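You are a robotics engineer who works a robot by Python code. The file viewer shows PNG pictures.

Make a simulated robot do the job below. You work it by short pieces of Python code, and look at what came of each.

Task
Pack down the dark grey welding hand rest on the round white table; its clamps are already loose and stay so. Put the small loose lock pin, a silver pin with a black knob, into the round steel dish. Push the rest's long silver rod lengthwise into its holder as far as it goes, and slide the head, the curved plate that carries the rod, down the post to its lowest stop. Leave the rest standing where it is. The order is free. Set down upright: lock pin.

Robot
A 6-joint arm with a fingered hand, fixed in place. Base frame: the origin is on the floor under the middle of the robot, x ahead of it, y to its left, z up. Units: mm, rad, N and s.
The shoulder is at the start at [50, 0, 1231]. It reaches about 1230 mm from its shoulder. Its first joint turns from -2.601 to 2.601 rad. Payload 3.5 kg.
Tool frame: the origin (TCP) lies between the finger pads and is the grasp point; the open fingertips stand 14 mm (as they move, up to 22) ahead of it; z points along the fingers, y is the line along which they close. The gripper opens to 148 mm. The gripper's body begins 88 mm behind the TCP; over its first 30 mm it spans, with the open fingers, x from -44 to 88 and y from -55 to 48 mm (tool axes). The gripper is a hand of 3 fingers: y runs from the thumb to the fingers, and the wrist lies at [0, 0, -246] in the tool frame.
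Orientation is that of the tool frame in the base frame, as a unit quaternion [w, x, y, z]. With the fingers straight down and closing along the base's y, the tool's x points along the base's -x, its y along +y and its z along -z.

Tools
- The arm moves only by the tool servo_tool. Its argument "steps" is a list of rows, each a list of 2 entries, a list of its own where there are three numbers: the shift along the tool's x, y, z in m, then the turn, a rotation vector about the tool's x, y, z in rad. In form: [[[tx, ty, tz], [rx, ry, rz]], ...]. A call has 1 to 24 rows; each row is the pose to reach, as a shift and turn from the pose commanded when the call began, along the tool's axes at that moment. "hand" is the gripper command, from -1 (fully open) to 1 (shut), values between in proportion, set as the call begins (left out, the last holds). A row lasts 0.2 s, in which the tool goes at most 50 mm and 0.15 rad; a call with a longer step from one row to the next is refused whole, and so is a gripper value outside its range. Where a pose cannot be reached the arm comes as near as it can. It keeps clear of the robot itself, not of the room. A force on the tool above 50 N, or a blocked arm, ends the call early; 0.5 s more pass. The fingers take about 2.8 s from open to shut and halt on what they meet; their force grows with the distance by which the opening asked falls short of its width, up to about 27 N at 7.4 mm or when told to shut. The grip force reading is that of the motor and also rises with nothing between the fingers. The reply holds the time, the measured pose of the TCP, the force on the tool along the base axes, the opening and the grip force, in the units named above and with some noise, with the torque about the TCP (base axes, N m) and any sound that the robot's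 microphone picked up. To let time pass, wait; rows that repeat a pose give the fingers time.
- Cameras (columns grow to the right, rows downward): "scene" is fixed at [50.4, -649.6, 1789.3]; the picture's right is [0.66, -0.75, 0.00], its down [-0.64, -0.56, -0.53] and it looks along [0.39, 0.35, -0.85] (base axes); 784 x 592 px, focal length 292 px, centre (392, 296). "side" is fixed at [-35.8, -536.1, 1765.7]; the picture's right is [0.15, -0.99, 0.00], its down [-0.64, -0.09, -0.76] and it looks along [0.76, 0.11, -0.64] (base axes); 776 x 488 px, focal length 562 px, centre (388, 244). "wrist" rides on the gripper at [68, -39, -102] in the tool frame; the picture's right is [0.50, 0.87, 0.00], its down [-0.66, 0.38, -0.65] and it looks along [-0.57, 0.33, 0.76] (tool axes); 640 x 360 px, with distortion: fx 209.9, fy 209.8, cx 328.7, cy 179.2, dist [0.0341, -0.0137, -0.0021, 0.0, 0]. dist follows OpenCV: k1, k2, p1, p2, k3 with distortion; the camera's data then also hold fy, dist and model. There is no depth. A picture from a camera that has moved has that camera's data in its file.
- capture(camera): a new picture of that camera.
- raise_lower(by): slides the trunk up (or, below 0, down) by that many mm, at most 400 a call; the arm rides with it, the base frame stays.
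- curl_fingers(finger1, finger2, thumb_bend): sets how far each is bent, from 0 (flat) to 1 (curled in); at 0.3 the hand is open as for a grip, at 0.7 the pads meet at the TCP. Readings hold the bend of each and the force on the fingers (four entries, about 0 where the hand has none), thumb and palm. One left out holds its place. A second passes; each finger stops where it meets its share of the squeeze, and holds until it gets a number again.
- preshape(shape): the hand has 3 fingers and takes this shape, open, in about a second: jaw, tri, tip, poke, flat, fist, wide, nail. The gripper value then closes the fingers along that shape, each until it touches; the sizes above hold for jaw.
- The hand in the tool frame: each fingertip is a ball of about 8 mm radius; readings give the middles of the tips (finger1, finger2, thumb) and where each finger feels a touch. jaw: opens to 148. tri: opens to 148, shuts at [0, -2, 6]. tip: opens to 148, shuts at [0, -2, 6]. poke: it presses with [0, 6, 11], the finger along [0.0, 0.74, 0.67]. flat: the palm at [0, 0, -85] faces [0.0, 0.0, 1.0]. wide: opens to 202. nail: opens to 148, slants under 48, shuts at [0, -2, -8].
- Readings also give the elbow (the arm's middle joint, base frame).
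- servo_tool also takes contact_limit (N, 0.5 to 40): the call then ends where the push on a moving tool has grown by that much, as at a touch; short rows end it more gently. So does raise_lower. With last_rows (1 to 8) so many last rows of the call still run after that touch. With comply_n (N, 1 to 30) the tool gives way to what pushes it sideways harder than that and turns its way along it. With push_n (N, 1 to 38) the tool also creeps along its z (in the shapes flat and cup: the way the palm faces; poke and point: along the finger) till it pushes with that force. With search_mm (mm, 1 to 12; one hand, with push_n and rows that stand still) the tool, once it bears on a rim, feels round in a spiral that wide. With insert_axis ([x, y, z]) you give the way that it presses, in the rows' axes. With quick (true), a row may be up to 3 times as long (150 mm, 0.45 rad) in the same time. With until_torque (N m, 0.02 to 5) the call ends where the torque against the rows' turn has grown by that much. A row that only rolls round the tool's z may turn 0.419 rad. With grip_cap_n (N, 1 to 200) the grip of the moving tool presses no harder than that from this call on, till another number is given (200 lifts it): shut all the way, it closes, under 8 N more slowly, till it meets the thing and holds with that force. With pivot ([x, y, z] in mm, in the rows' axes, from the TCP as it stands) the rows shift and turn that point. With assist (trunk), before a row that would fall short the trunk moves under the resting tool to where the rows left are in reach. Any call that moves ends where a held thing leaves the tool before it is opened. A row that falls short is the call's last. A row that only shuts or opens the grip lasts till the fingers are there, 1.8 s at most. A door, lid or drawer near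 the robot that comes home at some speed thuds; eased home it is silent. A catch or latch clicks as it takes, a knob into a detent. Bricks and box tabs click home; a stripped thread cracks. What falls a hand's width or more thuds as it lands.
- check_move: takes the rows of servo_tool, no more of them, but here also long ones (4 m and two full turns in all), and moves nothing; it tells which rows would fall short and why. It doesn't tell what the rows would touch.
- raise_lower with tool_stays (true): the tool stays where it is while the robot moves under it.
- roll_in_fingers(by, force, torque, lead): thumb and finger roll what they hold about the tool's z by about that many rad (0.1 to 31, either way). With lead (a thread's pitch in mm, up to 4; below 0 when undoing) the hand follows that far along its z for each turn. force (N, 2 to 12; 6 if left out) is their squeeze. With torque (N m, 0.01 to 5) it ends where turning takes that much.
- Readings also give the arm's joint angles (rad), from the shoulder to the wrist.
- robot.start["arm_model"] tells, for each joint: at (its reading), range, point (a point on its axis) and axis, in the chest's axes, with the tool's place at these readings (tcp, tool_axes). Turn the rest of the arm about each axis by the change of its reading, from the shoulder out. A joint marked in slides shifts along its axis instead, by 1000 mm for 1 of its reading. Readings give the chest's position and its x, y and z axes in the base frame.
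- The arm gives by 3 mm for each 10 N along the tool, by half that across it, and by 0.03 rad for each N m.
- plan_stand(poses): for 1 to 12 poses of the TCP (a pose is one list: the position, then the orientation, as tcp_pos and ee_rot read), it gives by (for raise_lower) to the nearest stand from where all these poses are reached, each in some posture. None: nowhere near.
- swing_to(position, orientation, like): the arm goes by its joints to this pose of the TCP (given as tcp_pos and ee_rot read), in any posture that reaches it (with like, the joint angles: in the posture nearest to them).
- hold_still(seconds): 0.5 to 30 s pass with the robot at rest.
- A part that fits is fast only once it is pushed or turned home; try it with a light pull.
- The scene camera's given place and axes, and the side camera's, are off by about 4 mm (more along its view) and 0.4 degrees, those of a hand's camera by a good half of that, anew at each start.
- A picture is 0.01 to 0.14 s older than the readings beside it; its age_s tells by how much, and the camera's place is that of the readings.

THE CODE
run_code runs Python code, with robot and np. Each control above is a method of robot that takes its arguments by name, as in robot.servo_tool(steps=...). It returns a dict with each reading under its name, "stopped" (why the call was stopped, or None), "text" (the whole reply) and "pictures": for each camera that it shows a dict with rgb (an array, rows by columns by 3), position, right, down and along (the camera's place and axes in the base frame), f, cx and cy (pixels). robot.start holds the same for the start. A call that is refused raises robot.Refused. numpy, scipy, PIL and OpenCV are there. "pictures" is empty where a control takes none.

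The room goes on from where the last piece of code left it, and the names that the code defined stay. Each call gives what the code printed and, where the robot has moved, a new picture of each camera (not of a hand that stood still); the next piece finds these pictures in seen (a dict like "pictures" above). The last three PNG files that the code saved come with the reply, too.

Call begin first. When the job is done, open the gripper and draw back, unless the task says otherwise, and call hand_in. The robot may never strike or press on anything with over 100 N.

Request:
begin()

```text
The code runs in /workdir/runs/start0.
time_s: 0.0
tcp_pos: [861.1, -189.8, 984.6]
ee_rot: [0.0, 0.0, 1.0, 0.0]
ft_force: [-0.1, 0.2, -0.3]
wrist_torque: [0.01, -0.02, -0.01]
grip_width: 147.9
gripper_force: 0.1
shape: jaw
bend: [0.3, 0.3, 0.3]
finger forces: [0.0, 0.1, 0.1, 0.1, 0.0, 0.0]
fingertips: [[70.4, 41.4, 6.2], [-70.9, 41.1, 6.1], [0.1, -81.6, 6.2]]
joint angles: [0.23, 0.0, 0.173, 0.222, 0.0, -1.571, -1.801]
elbow: [764.7, -169.0, 1231.9]
trunk travel left (down, up): [-746.0, 224.0]
chest position: [-0.0, 0.7, 1231.2]
chest axes: [[1.0, 0.0, 0.0], [0.0, 1.0, 0.0], [0.0, 0.0, 1.0]]
at 0 s; pictures: scene, wrist, side
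```

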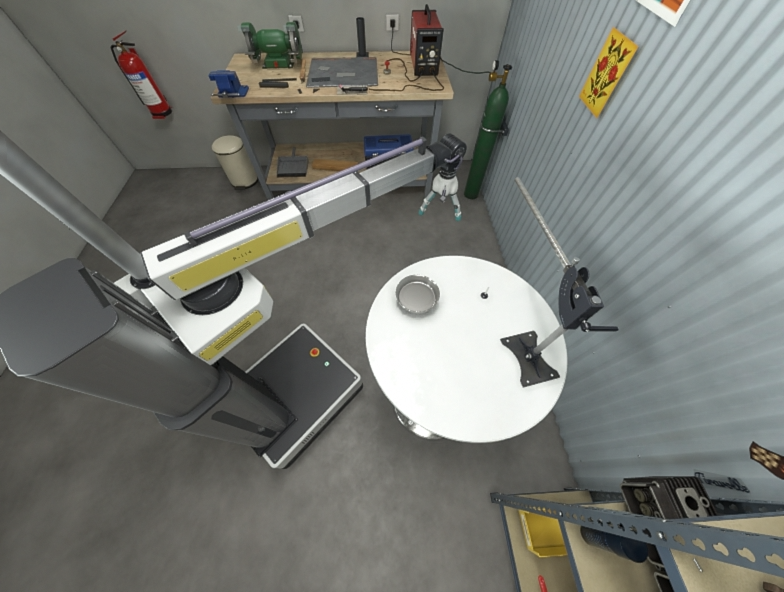

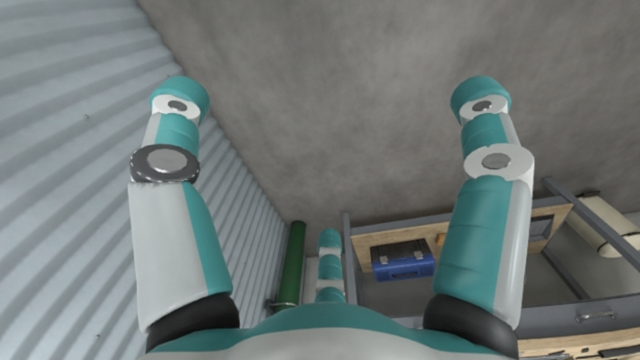

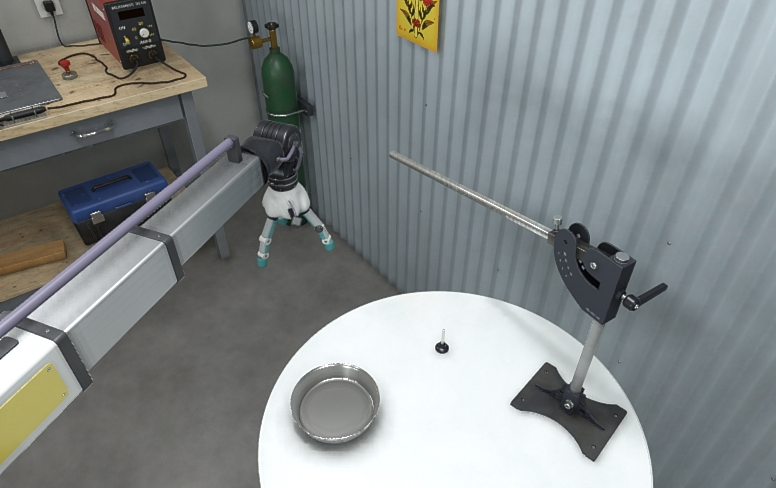

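```python
import pprint, os
from PIL import Image
s=robot.start
for k,v in s.items():
    if k!='pictures': pprint.pprint((k,v))
for k,p in s['pictures'].items():
    print(k,{a:b for a,b in p.items() if a!='rgb'})
def crop(p,box,sc,name):
    im=Image.fromarray(p['rgb']).crop(box); im=im.resize((int(im.width*sc),int(im.height*sc)),Image.BICUBIC); im.save(name)
crop(s['pictures']['side'],(370,130,690,480),3.5,'a.png')
crop(s['pictures']['scene'],(470,160,640,400),5,'b.png')
crop(s['pictures']['side'],(270,300,480,460),5,'c.png')
```

```text
('stopped', None)
('text',
 'time_s: 0.0\n'
 'tcp_pos: [861.1, -189.8, 984.6]\n'
 'ee_rot: [0.0, 0.0, 1.0, 0.0]\n'
 'ft_force: [-0.1, 0.2, -0.3]\n'
 'wrist_torque: [0.01, -0.02, -0.01]\n'
 'grip_width: 147.9\n'
 'gripper_force: 0.1\n'
 'shape: jaw\n'
 'bend: [0.3, 0.3, 0.3]\n'
 'finger forces: [0.0, 0.1, 0.1, 0.1, 0.0, 0.0]\n'
 'fingertips: [[70.4, 41.4, 6.2], [-70.9, 41.1, 6.1], [0.1, -81.6, 6.2]]\n'
 'joint angles: [0.23, 0.0, 0.173, 0.222, 0.0, -1.571, -1.801]\n'
 'elbow: [764.7, -169.0, 1231.9]\n'
 'trunk travel left (down, up): [-746.0, 224.0]\n'
 'chest position: [-0.0, 0.7, 1231.2]\n'
 'chest axes: [[1.0, 0.0, 0.0], [0.0, 1.0, 0.0], [0.0, 0.0, 1.0]]')
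('time_s', 0.0)
('tcp_pos', [861.1, -189.8, 984.6])
('ee_rot', [0.0, 0.0, 1.0, 0.0])
('ft_force', [-0.1, 0.2, -0.3])
('wrist_torque', [0.01, -0.02, -0.01])
('grip_width', 147.9)
('gripper_force', 0.1)
('shape', 'jaw')
('bend', [0.3, 0.3, 0.3])
('finger forces', [0.0, 0.1, 0.1, 0.1, 0.0, 0.0])
('fingertips', [[70.4, 41.4, 6.2], [-70.9, 41.1, 6.1], [0.1, -81.6, 6.2]])
('joint angles', [0.23, 0.0, 0.173, 0.222, 0.0, -1.571, -1.801])
('elbow', [764.7, -169.0, 1231.9])
('trunk travel left (down, up)', [-746.0, 224.0])
('chest position', [-0.0, 0.7, 1231.2])
('chest axes', [[1.0, 0.0, 0.0], [0.0, 1.0, 0.0], [0.0, 0.0, 1.0]])
('arm_model',
 {'at': [0.23108, 0.0, 0.17244, 0.22113, 0.0, -1.5708, -1.80188],
  'axis': [[0.0, 0.0, -1.0],
           [0.0, 0.0, 0.0],
           [0.9734, -0.2291, 0.0],
           [0.9734, -0.2291, 0.0],
           [0.9734, -0.2291, 0.0],
           [-0.2291, -0.9734, 0.0],
           [0.0, 0.0, -1.0]],
  'point': [[50.0, 0.0, -109.9],
            [50.0, 0.0, 0.1],
            [529.3, -112.8, 0.1],
            [764.1, -168.1, 0.1],
            [764.1, -168.1, 0.1],
            [861.5, -191.0, 0.1],
            [861.5, -191.0, -64.9]],
  'range': [[-2.56563, 2.56563],
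            [0.0, 0.0],
            [0.0, 0.27925],
            [0.0, 0.27925],
            [-2.86234, 2.86234],
            [-2.00713, 2.00713],
            [-3.00197, 3.00197]],
  'slides': [False, False, True, True, False, False, False],
  'tcp': [861.5, -191.0, -245.6],
  'tool_axes': [[-1.0, 0.0, 0.0], [-0.0001, 1.0, 0.0], [0.0, 0.0, -1.0]]})
scene {'position': array([  50.4, -649.6, 1789.3]), 'right': array([ 0.6637, -0.748 ,  0.    ]), 'down': array([-0.6365, -0.5648, -0.5252]), 'along': array([ 0.3928,  0.3486, -0.851 ]), 'f': 292.2, 'cx': 392.0, 'cy': 296.0, 'age_s': 0.086}
wrist {'position': array([ 794.7, -231.7, 1085.8]), 'right': array([-0.4998,  0.8661,  0.0013]), 'down': array([0.6553, 0.3772, 0.6544]), 'along': array([ 0.5663,  0.328 , -0.7561]), 'f': 209.9, 'cx': 328.7, 'cy': 179.2, 'fy': 209.8, 'dist': array([ 0.0341, -0.0137, -0.0021,  0.    ,  0.    ]), 'model': 'radial', 'age_s': 0.024}
side {'position': array([ -35.8, -536.1, 1765.7]), 'right': array([ 0.1467, -0.9892,  0.    ]), 'down': array([-0.6379, -0.0946, -0.7643]), 'along': array([ 0.7561,  0.1121, -0.6448]), 'f': 561.8, 'cx': 388.0, 'cy': 244.0, 'age_s': 0.074}
at 0 s; pictures: a.png, b.png, c.png
```

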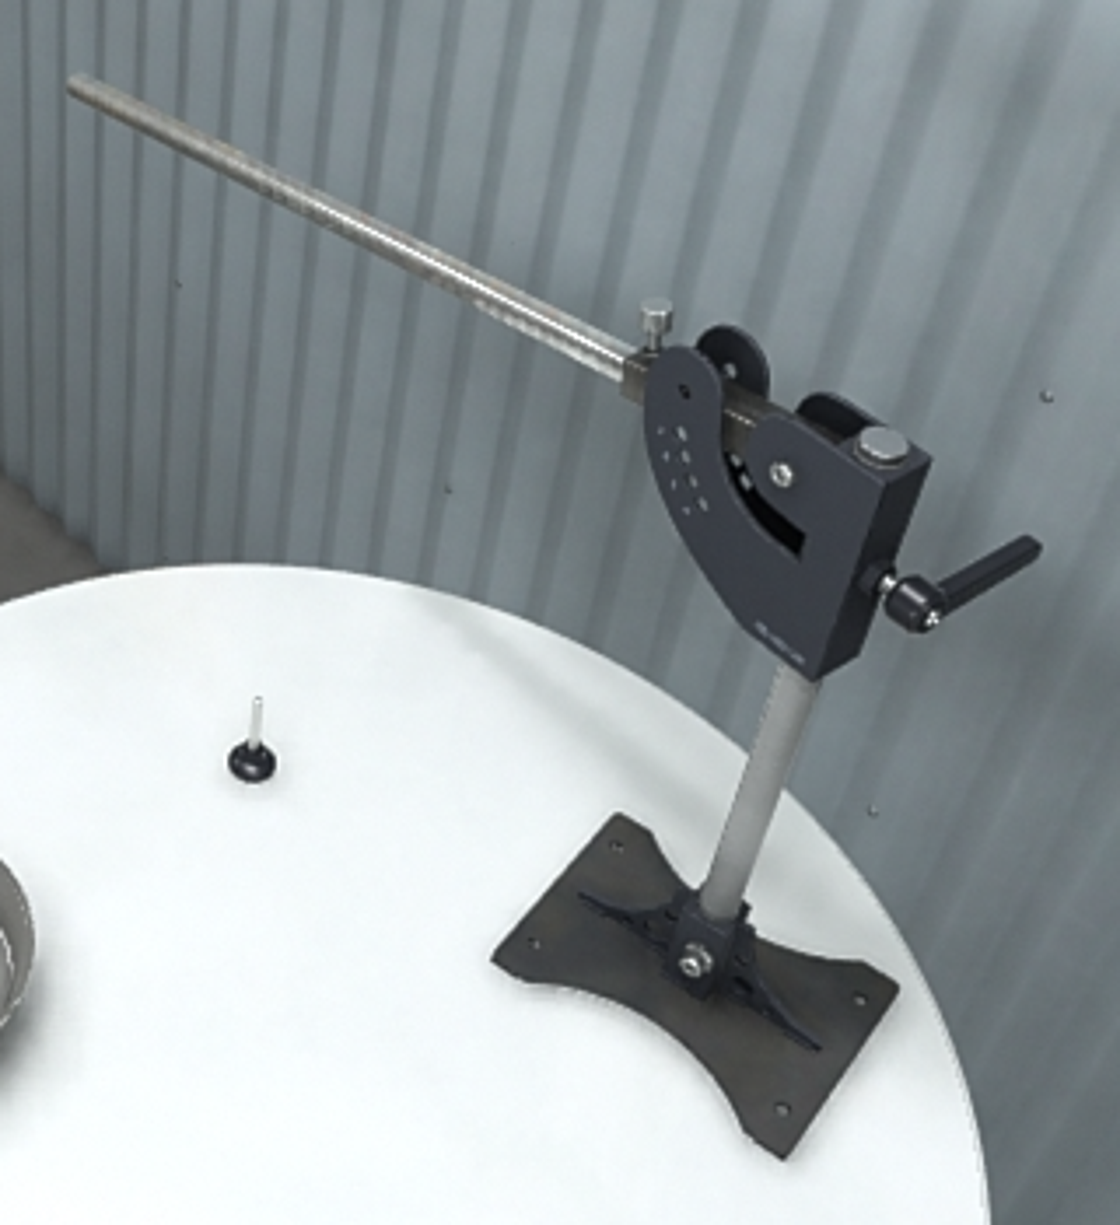

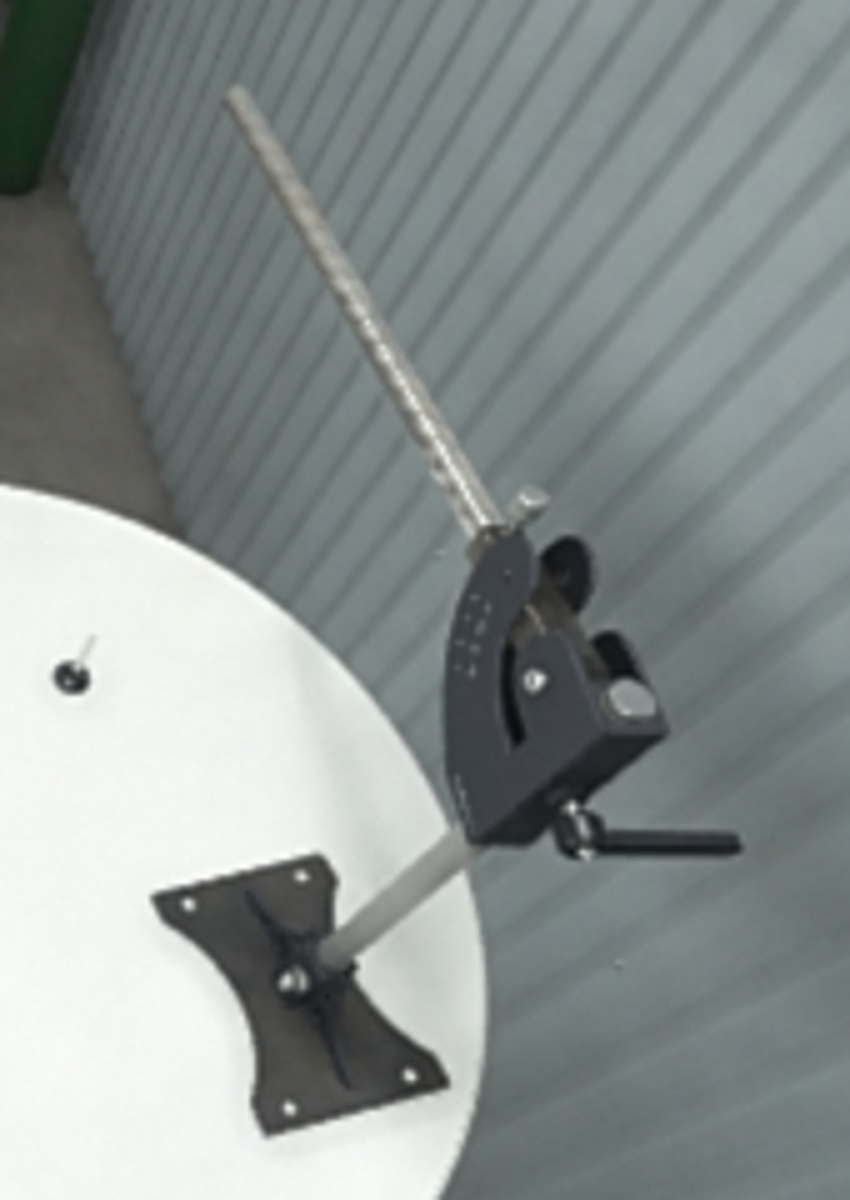

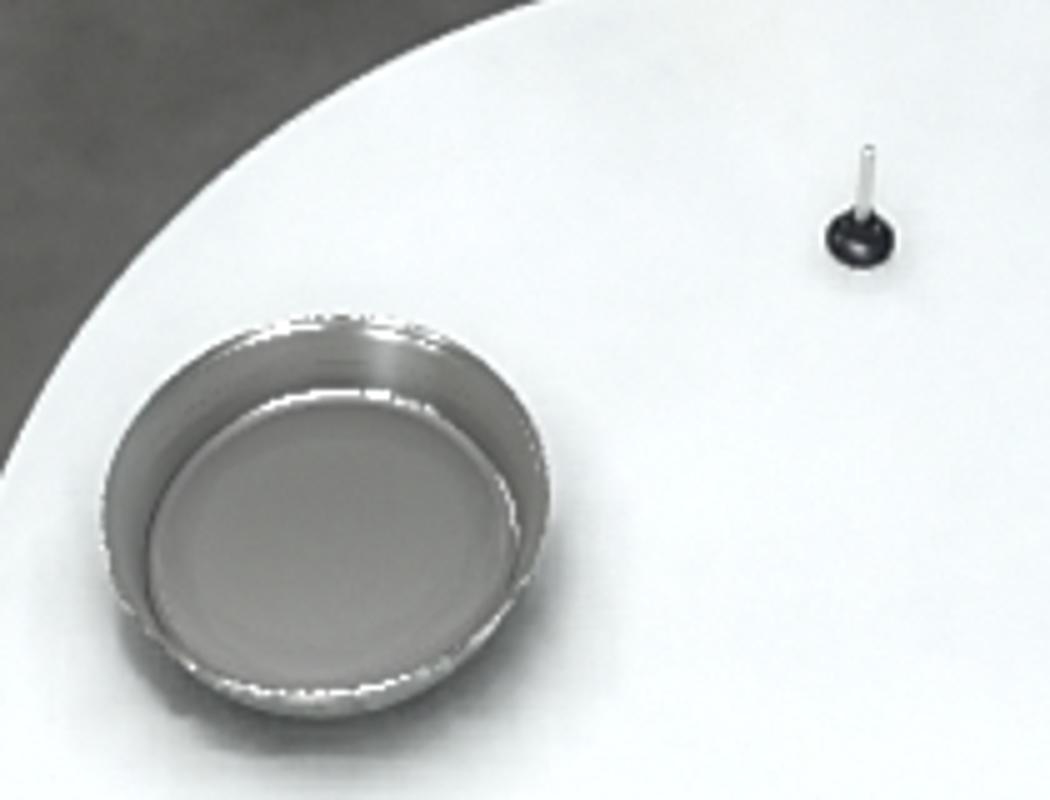

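```python
import cv2
from scipy.spatial.transform import Rotation as Rot
np.set_printoptions(precision=1,suppress=True,linewidth=160)
def ray(p,uv):
    u,v=uv
    if 'dist' in p:
        K=np.array([[p['f'],0,p['cx']],[0,p['fy'],p['cy']],[0,0,1]])
        x,y=cv2.undistortPointsIter(np.array([[[u,v]]],float),K,np.array(p['dist'],float),None,None,(3,100,1e-9))[0,0]
    else:
        x=(u-p['cx'])/p['f'];y=(v-p['cy'])/p['f']
    d=x*np.array(p['right'])+y*np.array(p['down'])+np.array(p['along'])
    return np.array(p['position'],float),d/np.linalg.norm(d)
def proj(p,X):
    X=np.atleast_2d(np.array(X,float))-np.array(p['position'])
    c=np.stack([X@np.array(p['right']),X@np.array(p['down']),X@np.array(p['along'])],1)
    if 'dist' in p:
        K=np.array([[p['f'],0,p['cx']],[0,p['fy'],p['cy']],[0,0,1]])
        r=cv2.projectPoints(c,np.zeros(3),np.zeros(3),K,np.array(p['dist'],float))[0][:,0]
    else:
        r=np.stack([p['cx']+p['f']*c[:,0]/c[:,2],p['cy']+p['f']*c[:,1]/c[:,2]],1)
    return r.squeeze()
def tri(obs):
    A=np.zeros((3,3));b=np.zeros(3)
    for p,uv in obs:
        o,d=ray(p,uv);M=np.eye(3)-np.outer(d,d);A+=M;b+=M@o
    X=np.linalg.solve(A,b)
    return X,[np.round(proj(p,X)-np.array(uv),1) for p,uv in obs]
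def onz(p,uv,z):
    o,d=ray(p,uv);return o+d*(z-o[2])/d[2]
S0=s['pictures']['side'];C0=s['pictures']['scene']
fa=lambda u,v:(370+u/3.5,130+v/3.5)
fb=lambda u,v:(470+u/5,160+v/5)
pts={'rodtip':((76,86),(235,93)),'cap':((882,442),(631,696)),'screw':((656,306),(533,497)),'pivot':((781,474),(534,680)),'knob':((252,762),(72,678)),'pintop':((258,699),(93,637)),
'h1':((616,846),(302,876)),'h2':((533,943),(189,904)),'h3':((783,1109),(290,1108)),'h4':((860,999),(409,1075)),'lever':((1035,545),(738,844)),'bolt':((692,963),(291,982)),'headbot':((817,680),(474,843))}
for k,(a,b) in pts.items():
    print(k,*tri([(S0,fa(*a)),(C0,fb(*b))]))
```

```text
rodtip [ 998.7 -390.2 1136.9] [array([-0.2, -0.7]), array([-0.1,  0.5])]
cap [ 553.  -756.8 1281.6] [array([-0.3, -0.6]), array([-0. ,  0.4])]
screw [ 642.6 -684.8 1268.3] [array([0.1, 0.1]), array([-0. , -0.1])]
pivot [ 562.1 -728.2 1253. ] [array([-0.1, -0.3]), array([-0. ,  0.2])]
knob [ 660.6 -536.   928.2] [array([-0.2, -0.5]), array([-0. ,  0.3])]
pintop [ 661.3 -535.9  978.8] [array([-0.3, -0.6]), array([-0. ,  0.4])]
h1 [ 622.9 -725.   940. ] [array([-0.2, -0.4]), array([-0. ,  0.2])]
h2 [ 561.8 -681.7  934.5] [array([-0.3, -0.5]), array([-0. ,  0.3])]
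h3 [ 482.8 -789.2  943.6] [array([-0.5, -0.8]), array([0. , 0.5])]
h4 [ 542.4 -830.5  950.1] [array([-0.6, -0.8]), array([0. , 0.5])]
lever [ 564.5 -830.4 1227.4] [array([-0.3, -0.5]), array([0. , 0.4])]
bolt [ 540.7 -750.6  963.5] [array([-0.3, -0.5]), array([0. , 0.3])]
headbot [ 534.3 -756.8 1171.3] [array([-0.6, -0.9]), array([0. , 0.6])]
at 0 s; pictures: none, as the robot has not moved
```

```python
last=s
def Rq(q): return Rot.from_quat([q[1],q[2],q[3],q[0]]).as_matrix()
def qR(R):
    q=Rot.from_matrix(R).as_quat(); return [float(q[3]),float(q[0]),float(q[1]),float(q[2])]
def pose(r=None):
    r=r or last; return np.array(r['tcp_pos'],float),Rq(r['ee_rot'])
def show(r,full=False):
    if full: print(r['text']); return
    print('t',r['time_s'],'tcp',r['tcp_pos'],'q',r['ee_rot'],'F',r['ft_force'],'T',r['wrist_torque'],'w',r['grip_width'],'gf',r['gripper_force'],'J',r['joint angles'],'chest',r['chest position'][2],'stop',r['stopped'])
for d in [(0,0,-0.02),(0,0,-0.05),(0,0,-0.1),(0,0,0.05),(0,0,0.15)]:
    r=robot.check_move(steps=[[list(d),[0,0,0]]]); print(d,r['text'] if isinstance(r,dict) else r)
r=robot.check_move(steps=[[[0,0,0],[0,0,1.5]]]); print(r)
```

```text
(0, 0, -0.02) would fall short: row 1 (row 1: the arm can't take that pose from this posture; short by 20.0 mm and 0.0 rad; no clear posture reaches the last pose from here; with assist the robot looks for a place from which the rows are in reach)
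fingertips at the last pose, as now bent (base frame): [[790.0, -150.0, 999.0], [932.0, -150.0, 999.0], [862.0, -273.0, 999.0]]
(0, 0, -0.05) would fall short: row 1 (row 1: the arm can't take that pose from this posture; short by 50.0 mm and 0.0 rad; the last pose is in reach with the trunk moved by 50.0 mm; with assist the robot looks for a place from which the rows are in reach)
fingertips at the last pose, as now bent (base frame): [[790.0, -150.0, 1029.0], [932.0, -150.0, 1029.0], [862.0, -273.0, 1029.0]]
(0, 0, -0.1) would fall short: row 1 (row 1: the arm can't take that pose from this posture; short by 100.0 mm and 0.0 rad; the last pose is in reach with the trunk moved by 100.0 mm; with assist the robot looks for a place from which the rows are in reach)
fingertips at the last pose, as now bent (base frame): [[790.0, -150.0, 1079.0], [933.0, -150.0, 1079.0], [862.0, -273.0, 1079.0]]
(0, 0, 0.05) would fall short: row 1 (row 1: the arm can't take that pose from this posture; short by 50.0 mm and 0.0 rad; the last pose is in reach with the trunk moved by -50.0 mm; with assist the robot looks for a place from which the rows are in reach)
fingertips at the last pose, as now bent (base frame): [[790.0, -150.0, 929.0], [932.0, -150.0, 929.0], [861.0, -273.0, 929.0]]
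(0, 0, 0.15) would fall short: row 1 (row 1: the arm can't take that pose from this posture; short by 150.0 mm and 0.0 rad; the last pose is in reach with the trunk moved by -150.0 mm; with assist the robot looks for a place from which the rows are in reach)
fingertips at the last pose, as now bent (base frame): [[790.0, -150.0, 829.0], [932.0, -150.0, 829.0], [861.0, -273.0, 829.0]]
{'stopped': None, 'text': 'every row is in reach\nfingertips at the last pose, as now bent (base frame): [[897.0, -117.0, 979.0], [907.0, -259.0, 979.0], [780.0, -197.0, 979.0]]', 'every row is in reach': '', 'fingertips at the last pose, as now bent (base frame)': [[897.0, -117.0, 979.0], [907.0, -259.0, 979.0], [780.0, -197.0, 979.0]], 'pictures': {}}
at 0 s; pictures: scene, wrist, side
```

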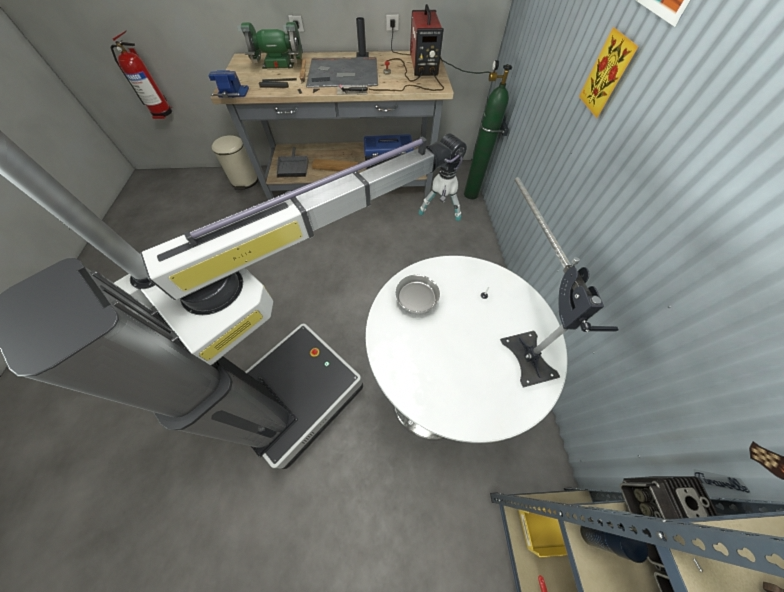

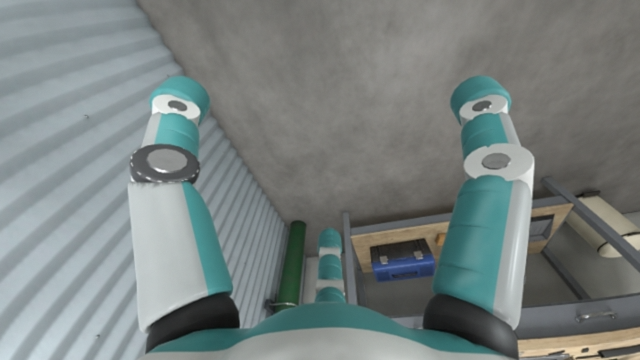

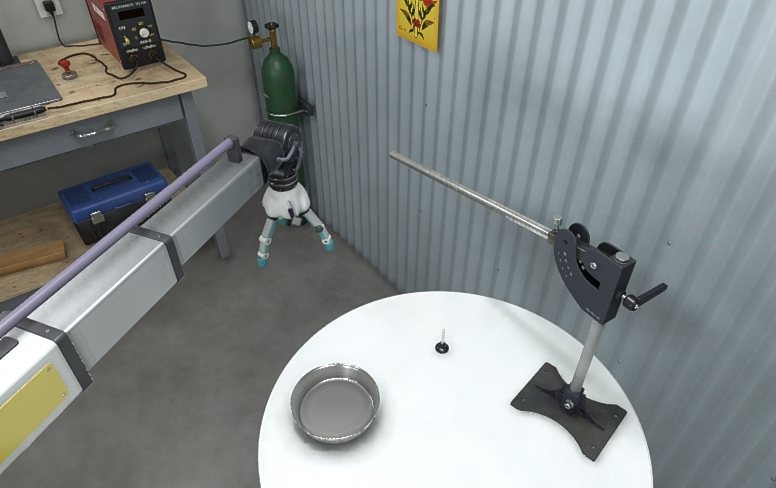

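```python
from scipy.spatial.transform import Slerp
L=245.7
def upd(r):
    global last
    if 'tcp_pos' in r: last=r
    return r
def wrist_of(p,R): return p-L*R[:,2]
def fk(J,h):
    # J: q1,ext(m),roll,pitch,q7 ; h: chest height
    m=s['arm_model'];at=m['at']
    p=np.array(m['tcp'],float);R=np.array(m['tool_axes'],float).T
    q=[J[0],0,at[2]+(J[1]-at[2]-at[3]),at[3],J[2],J[3],J[4]]
    for i in range(6,-1,-1):
        a=np.array(m['axis'][i],float);d=q[i]-at[i]
        if i==1: continue
        a/=np.linalg.norm(a)
        if m['slides'][i]: p=p+a*d*1000
        else:
            Q=Rot.from_rotvec(a*d).as_matrix();o=np.array(m['point'][i]);p=o+Q@(p-o);R=Q@R
    return p+np.array([0,0,h]),R
def Jnow(r=None):
    r=r or last; j=r['joint angles']; return np.array([j[0],j[2]+j[3],j[4],j[5],j[6]]),r['chest position'][2]
print(fk(*Jnow()),pose())
def rows_from(poses,base=None):
    p0,R0=base or pose()
    return [[list(map(float,R0.T@(p-p0)/1000)),list(map(float,Rot.from_matrix(R0.T@R).as_rotvec()))] for p,R in poses]
def wpath(W1,R1,step=35,astep=0.11):
    p0,R0=pose();W0=wrist_of(p0,R0);W1=np.array([W1[0],W1[1],W0[2]],float)
    ang=Rot.from_matrix(R0.T@R1).magnitude()
    sl=Slerp([0,1],Rot.from_matrix([R0,R1]))
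    n=max(1,int(np.ceil(ang/astep)))
    while True:
        ps=[]
        for t in np.linspace(0,1,n+1)[1:]:
            R=sl(t).as_matrix();ps.append((W0+(W1-W0)*t+L*R[:,2],R))
        P=np.array([p0]+[a for a,b in ps])
        if np.linalg.norm(np.diff(P,axis=0),axis=1).max()<=step: return ps
        n+=1
def run(ps,check=True,**kw):
    r=None
    for i in range(0,len(ps),24):
        rows=rows_from(ps[i:i+24])
        if check:
            c=robot.check_move(steps=rows)
            if 'every row is in reach' not in c['text']: print('CHECK:',c['text']); return None
        r=upd(robot.servo_tool(steps=rows,**kw))
        if r['stopped']: print('STOPPED',r['stopped']); break
    show(r); return r
def lift(by,**kw):
    r=upd(robot.raise_lower(by=float(by),**kw)); show(r); return r
def Rdown(yaw_deg):
    return Rot.from_euler('z',yaw_deg,degrees=True).as_matrix()@np.diag([-1.,1,-1])
lift(200)
r=run(wpath([650,-250],Rdown(-80)))
```

```text
(array([ 863.1, -190.4,  985.6]), array([[-1., -0., -0.],
       [-0.,  1.,  0.],
       [ 0.,  0., -1.]])) (array([ 861.1, -189.8,  984.6]), array([[-1.,  0.,  0.],
       [ 0.,  1.,  0.],
       [ 0.,  0., -1.]]))
t 2.6 tcp [860.7, -191.3, 1186.4] q [0.0, 0.0, 1.0, 0.0] F [-0.1, -0.3, 0.1] T [0.03, 0.0, -0.01] w 147.9 gf 0.2 J [0.23, 0.0, 0.173, 0.222, 0.0, -1.571, -1.801] chest 1431.6 stop None
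t 5.6 tcp [650.0, -250.0, 1185.6] q [0.001, 0.642, 0.766, 0.002] F [-0.6, -0.5, 0.2] T [0.01, -0.04, 0.03] w 147.9 gf 0.1 J [0.396, 0.0, 0.082, 0.127, 0.003, -1.567, -0.569] chest 1430.1 stop None
at 6 s; pictures: scene, wrist, side
```

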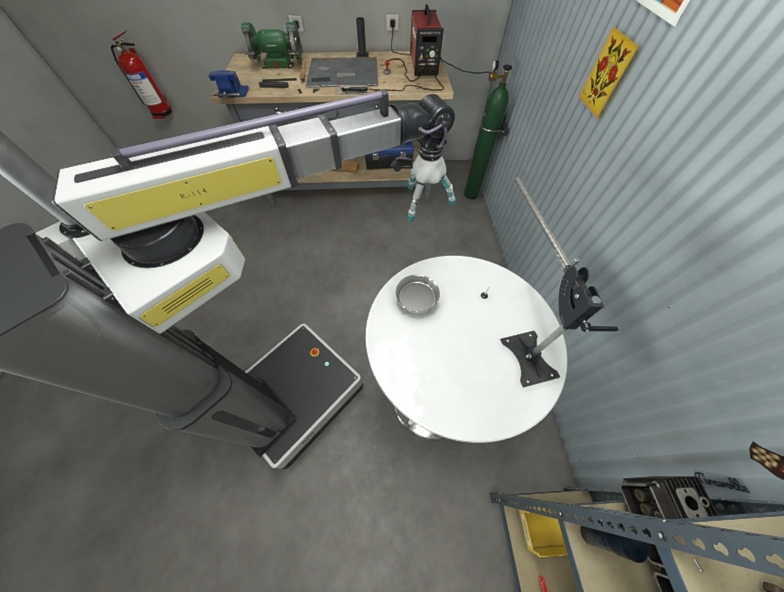

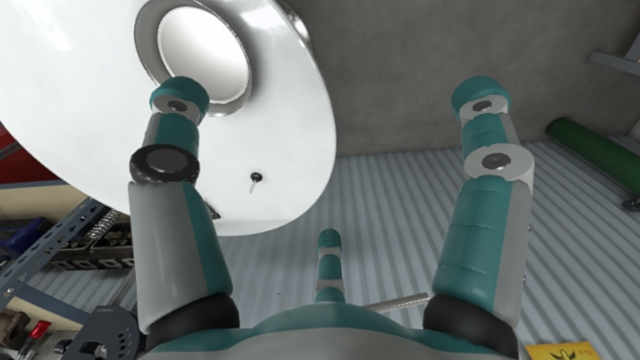

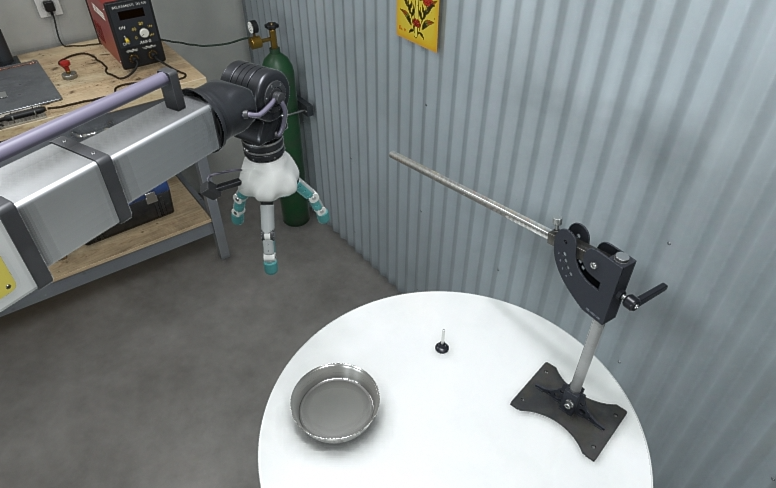

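```python
V={}
V['w1']=seen['wrist']
print({a:b for a,b in V['w1'].items() if a!='rgb'})
Image.fromarray(V['w1']['rgb']).resize((1600,900),Image.BICUBIC).save('a.png')
print(tri([(S0,fa(252,762)),(C0,fb(72,678)),(V['w1'],(256,177))]))
print(tri([(S0,fa(258,699)),(C0,fb(93,637)),(V['w1'],(251,192))]))
print(tri([(S0,fa(76,86)),(C0,fb(235,93)),(V['w1'],(427,297))]))
r=run(wpath([620,-300],Rdown(-115)))
V['w2']=robot.capture(camera='wrist')['pictures']['wrist']
Image.fromarray(V['w2']['rgb']).resize((1600,900),Image.BICUBIC).save('b.png')
```

```text
{'position': array([ 601.2, -191.6, 1286.4]), 'right': array([0.8, 0.6, 0. ]), 'down': array([ 0.5, -0.6,  0.7]), 'along': array([ 0.4, -0.5, -0.8]), 'f': 209.9, 'cx': 328.7, 'cy': 179.2, 'fy': 209.8, 'dist': array([ 0., -0., -0.,  0.,  0.]), 'model': 'radial', 'age_s': 0.028}
(array([ 673.2, -535.7,  914.6]), [array([-0.3, -1.1]), array([0.8, 0. ]), array([-0.6, -1.5])])
(array([ 675.3, -535.2,  963.8]), [array([-0.6, -0.9]), array([0.8, 0.1]), array([-0.6, -1.2])])
(array([ 997.3, -390.4, 1138.2]), [array([-0.2, -0.9]), array([-0.1,  0.4]), array([-0.3, -0.4])])
t 7.2 tcp [620.5, -299.7, 1184.8] q [-0.001, 0.844, 0.536, 0.001] F [0.0, -0.7, 0.3] T [0.01, -0.01, -0.01] w 147.9 gf 0.1 J [0.485, 0.0, 0.08, 0.124, 0.002, -1.573, -0.045] chest 1430.1 stop None
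at 7 s; pictures: scene, wrist, side, a.png, b.png
```

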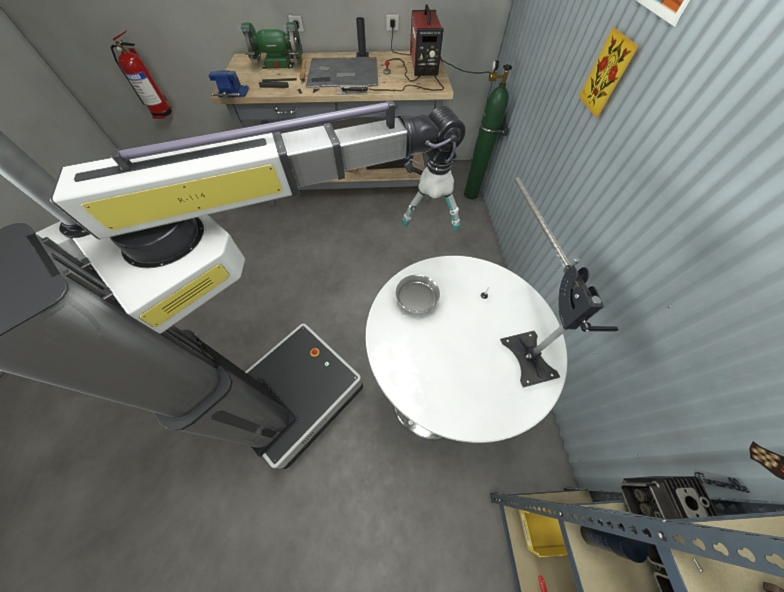

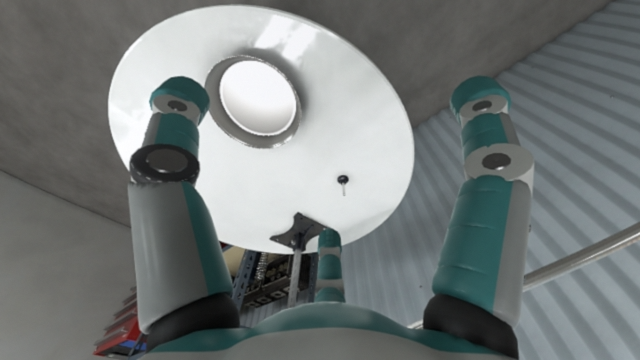

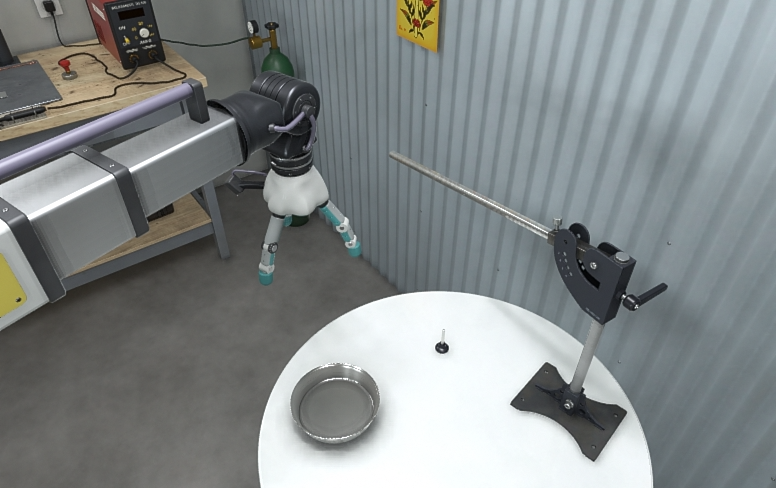

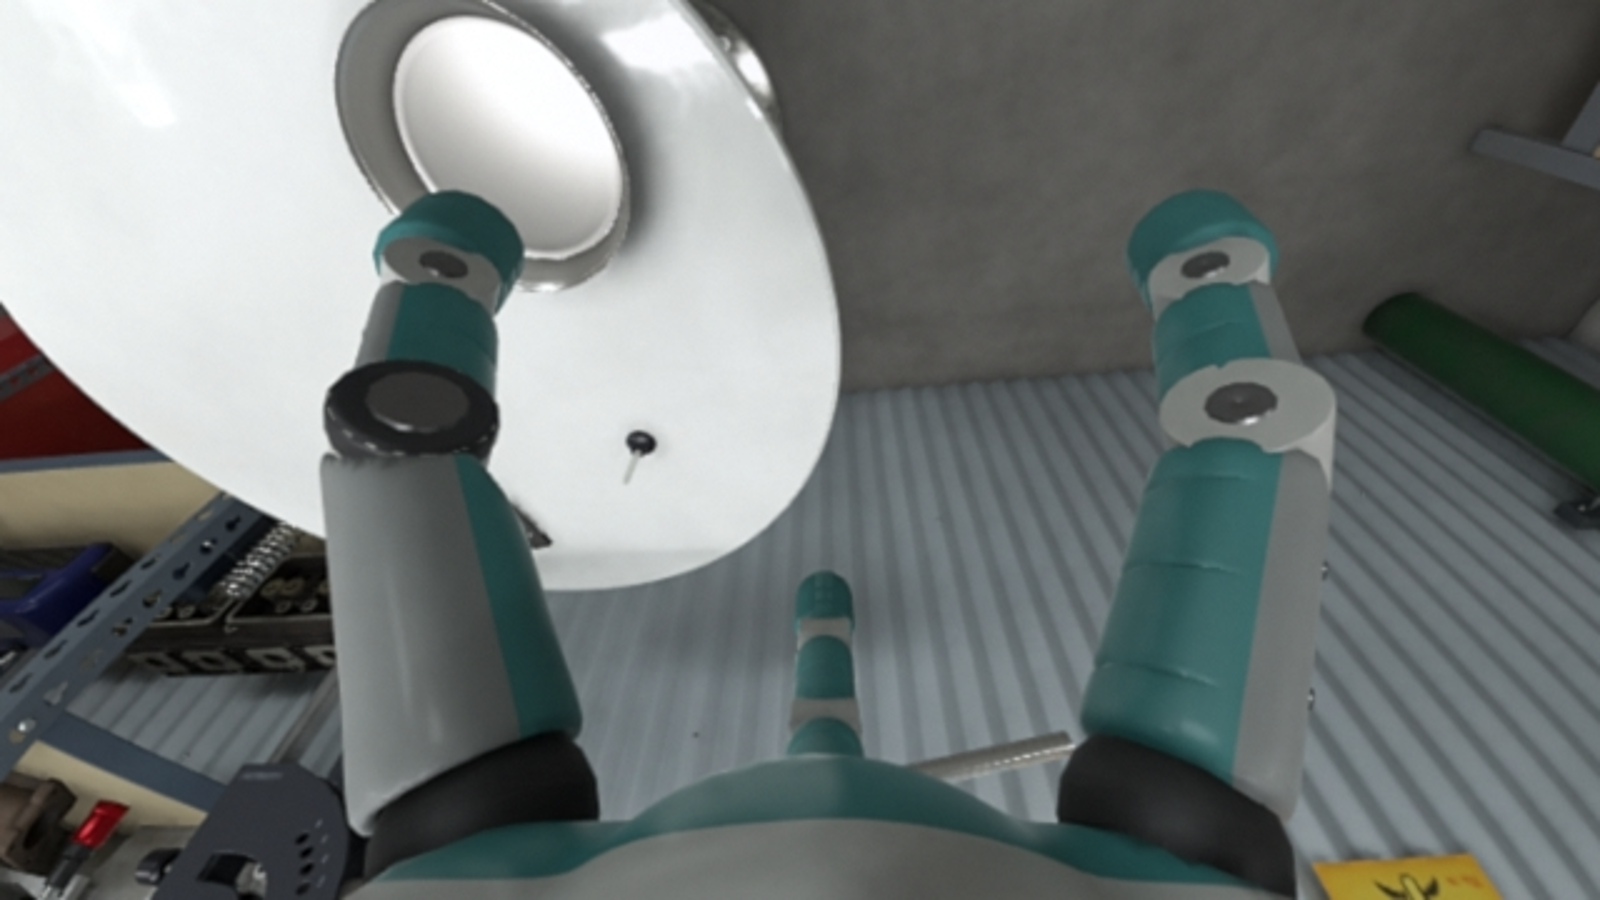

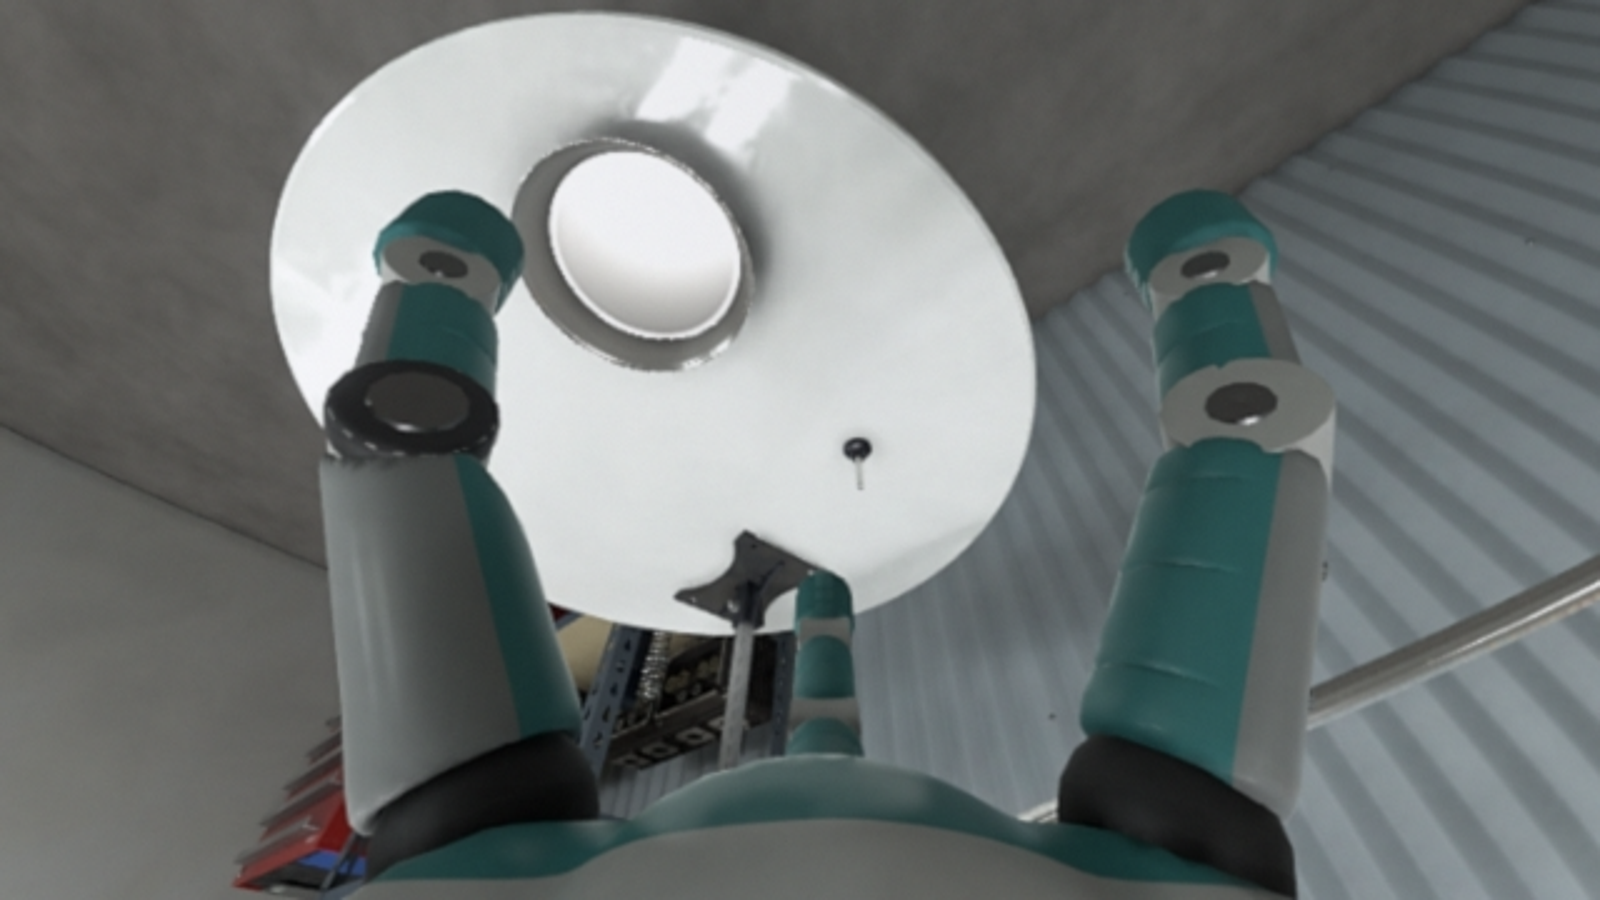

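```python
def Rcam(az,tilt):
    # camera azimuth az (deg); hand tilted from straight down by tilt (deg) toward az
    R=Rdown(az-30)
    a=np.radians(az);ax=np.array([np.sin(a),-np.cos(a),0])
    return Rot.from_rotvec(ax*np.radians(tilt)).as_matrix()@R
print(Rcam(-65,35)[:,2])
def snap(name,fn=None,sc=2.5,flip=False):
    V[name]=robot.capture(camera='wrist')['pictures']['wrist']
    if fn:
        im=Image.fromarray(V[name]['rgb']).resize((int(640*sc),int(360*sc)),Image.BICUBIC)
        im.save(fn)
r=run(wpath([600,-230],Rcam(-75,40)))
snap('w3','a.png')
```

```text
[ 0.2 -0.5 -0.8]
t 9.1 tcp [640.6, -382.2, 1243.5] q [0.315, 0.743, 0.575, -0.135] F [-0.1, -0.3, 0.0] T [0.02, -0.02, 0.01] w 147.9 gf 0.0 J [0.394, 0.0, 0.058, 0.099, -0.59, -1.171, -0.017] chest 1431.4 stop None
at 9 s; pictures: scene, wrist, side, a.png
```

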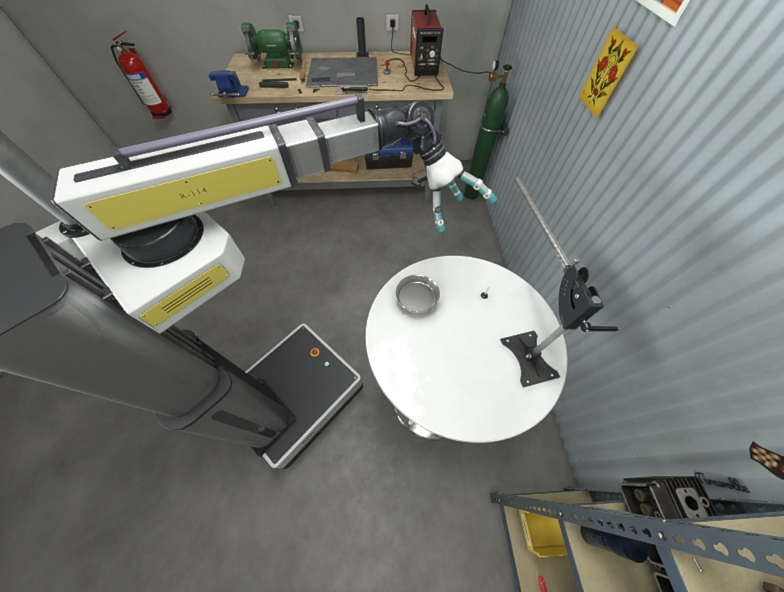

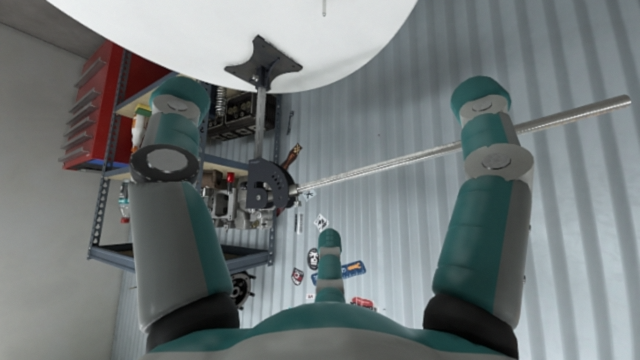

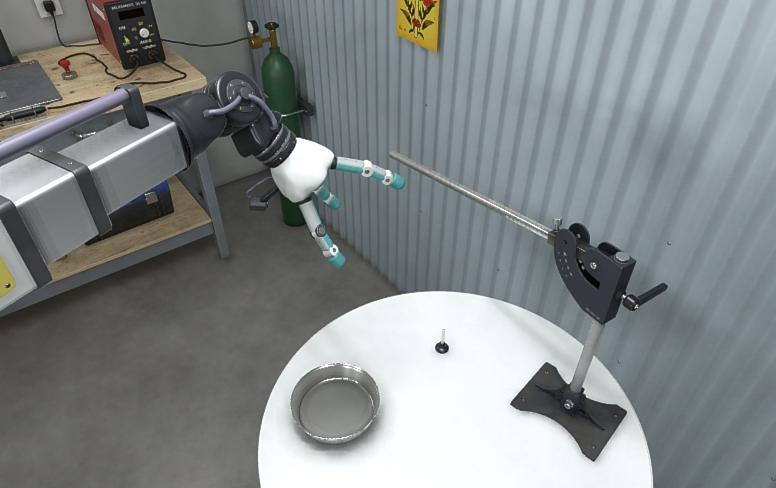

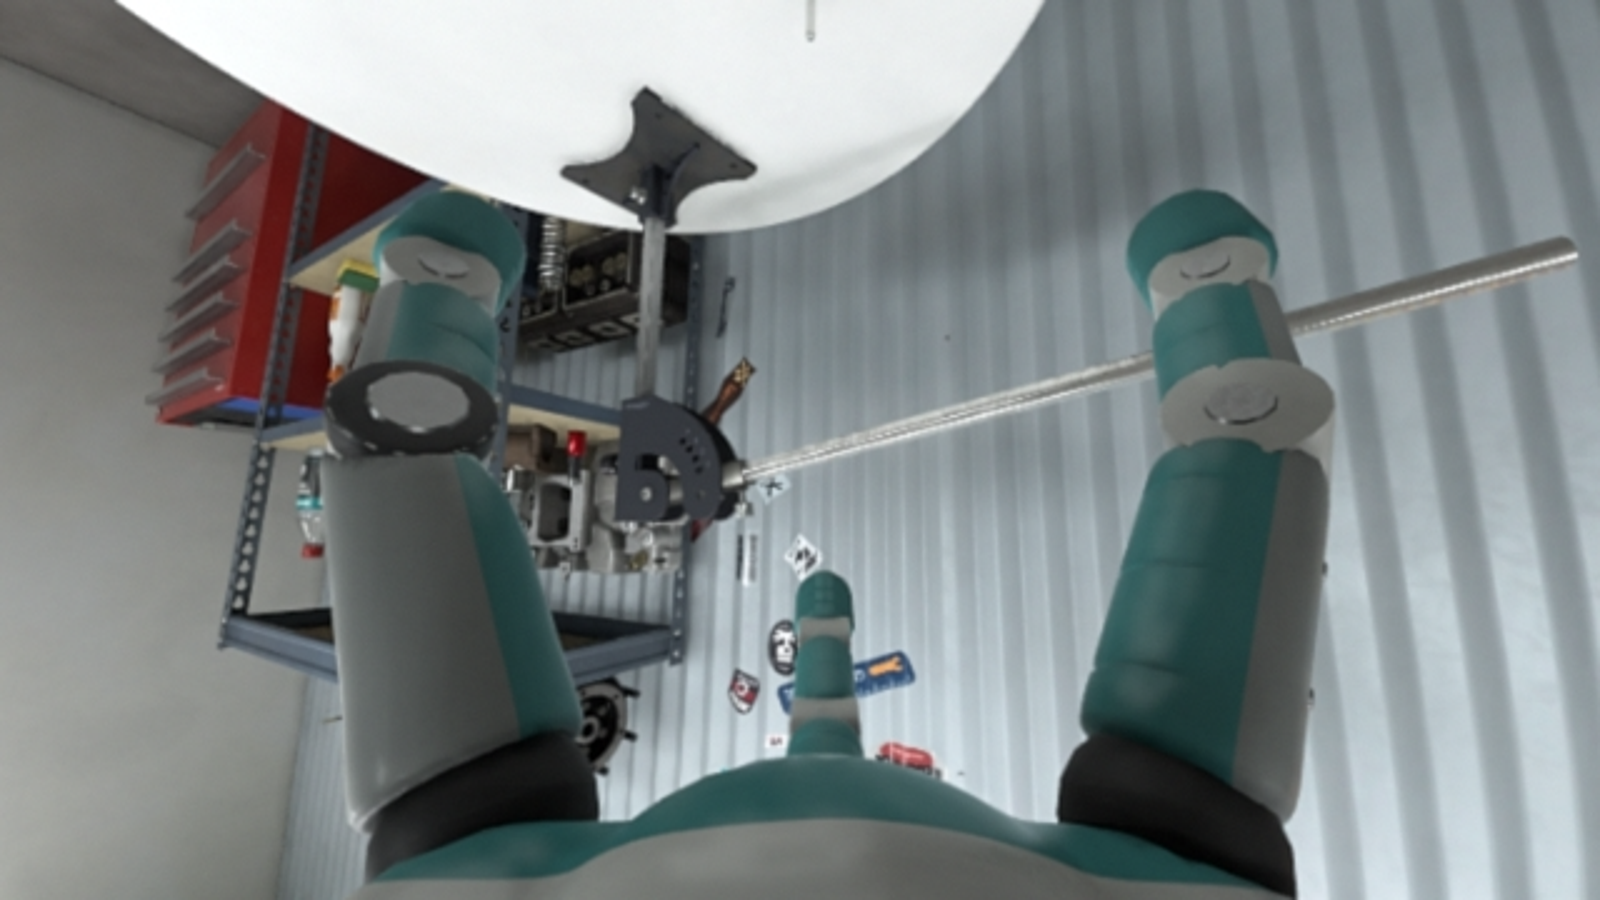

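```python
fw=lambda u,v:(u/2.5,v/2.5)
w1,w2,w3=V['w1'],V['w2'],V['w3']
O={'rodtip':[(S0,fa(76,86)),(C0,fb(235,93)),(w1,fw(1071,742)),(w3,fw(1571,249))],
'pivot':[(S0,fa(781,474)),(C0,fb(534,680)),(w3,fw(646,494))],
'knob':[(S0,fa(252,762)),(C0,fb(72,678)),(w1,fw(640,442)),(w2,fw(857,448))],
'pintop':[(S0,fa(258,699)),(C0,fb(93,637)),(w1,fw(627,481)),(w2,fw(861,487)),(w3,fw(811,38))],
'c1':[(S0,fa(493,960)),(C0,fb(152,899)),(w2,fw(745,531)),(w3,fw(645,88))],
'c2':[(S0,fa(785,1158)),(C0,fb(266,1135)),(w2,fw(675,597)),(w3,fw(561,172))],
'c3':[(S0,fa(620,813)),(C0,fb(320,853)),(w1,fw(551,542)),(w3,fw(756,170))],
'bolt':[(S0,fa(692,963)),(C0,fb(291,982)),(w2,fw(732,606)),(w3,fw(636,196))],
'headbot':[(S0,fa(817,680)),(C0,fb(474,843)),(w3,fw(622,399))],
'headtop':[(S0,fa(884,487)),(C0,fb(614,737)),(w3,fw(615,520))],
'screw':[(S0,fa(656,306)),(C0,fb(533,497)),(w3,fw(741,515))],
'mouth':[(S0,fa(630,368)),(C0,fb(487,536)),(w3,fw(740,472))],
}
P={}
for k,o in O.items():
    P[k],e=tri(o);print(k,P[k],e)
crop(w3,(230,20,330,220),6,'a.png')
```

```text
rodtip [ 999.5 -389.8 1137.6] [array([-0.4, -1.2]), array([0. , 0.1]), array([-0.8, -0.4]), array([-0.1, -1.1])]
pivot [ 580.7 -732.6 1237.3] [array([-1.3, -0.5]), array([ 1.6, -0.3]), array([-1. , -0.9])]
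knob [ 673.  -536.2  915.8] [array([-0.1, -1.4]), array([ 1. , -0.1]), array([-0.9, -0.8]), array([-0.4, -1.1])]
pintop [ 674.3 -536.3  967.4] [array([ 0. , -1.7]), array([ 1.2, -0.2]), array([-1.6, -0.4]), array([-0.2, -1. ]), array([-0.2, -2.4])]
c1 [ 566.1 -665.8  913.7] [array([ 0. , -1.6]), array([ 1.5, -0.1]), array([-1., -1.]), array([-1. , -1.4])]
c2 [ 478.9 -795.7  914. ] [array([-1. , -2.3]), array([2.2, 0.3]), array([-1.1, -1.1]), array([-1. , -0.9])]
c3 [ 666.8 -732.2  914.7] [array([-1.4, -1. ]), array([1.7, 0.1]), array([-1.2, -0.1]), array([-0.2, -1.8])]
bolt [ 554.1 -755.3  949.6] [array([ 0.2, -2.1]), array([ 1.8, -0.3]), array([-1.1, -0.8]), array([-1.1, -1.7])]
headbot [ 553.8 -762.8 1150. ] [array([-1.9, -0.6]), array([1.4, 0.4]), array([-0.6, -0.4])]
headtop [ 554.6 -764.2 1258.8] [array([ 0.1, -0.8]), array([ 0.7, -0.6]), array([-0.9, -0.9])]
screw [ 657.7 -686.8 1256.5] [array([-0.8,  0.4]), array([ 0.8, -0.3]), array([-0.3, -0.2])]
mouth [ 656.  -682.2 1223.2] [array([-0.7,  0.4]), array([0.5, 0. ]), array([0.1, 0.2])]
at 9 s; pictures: a.png
```

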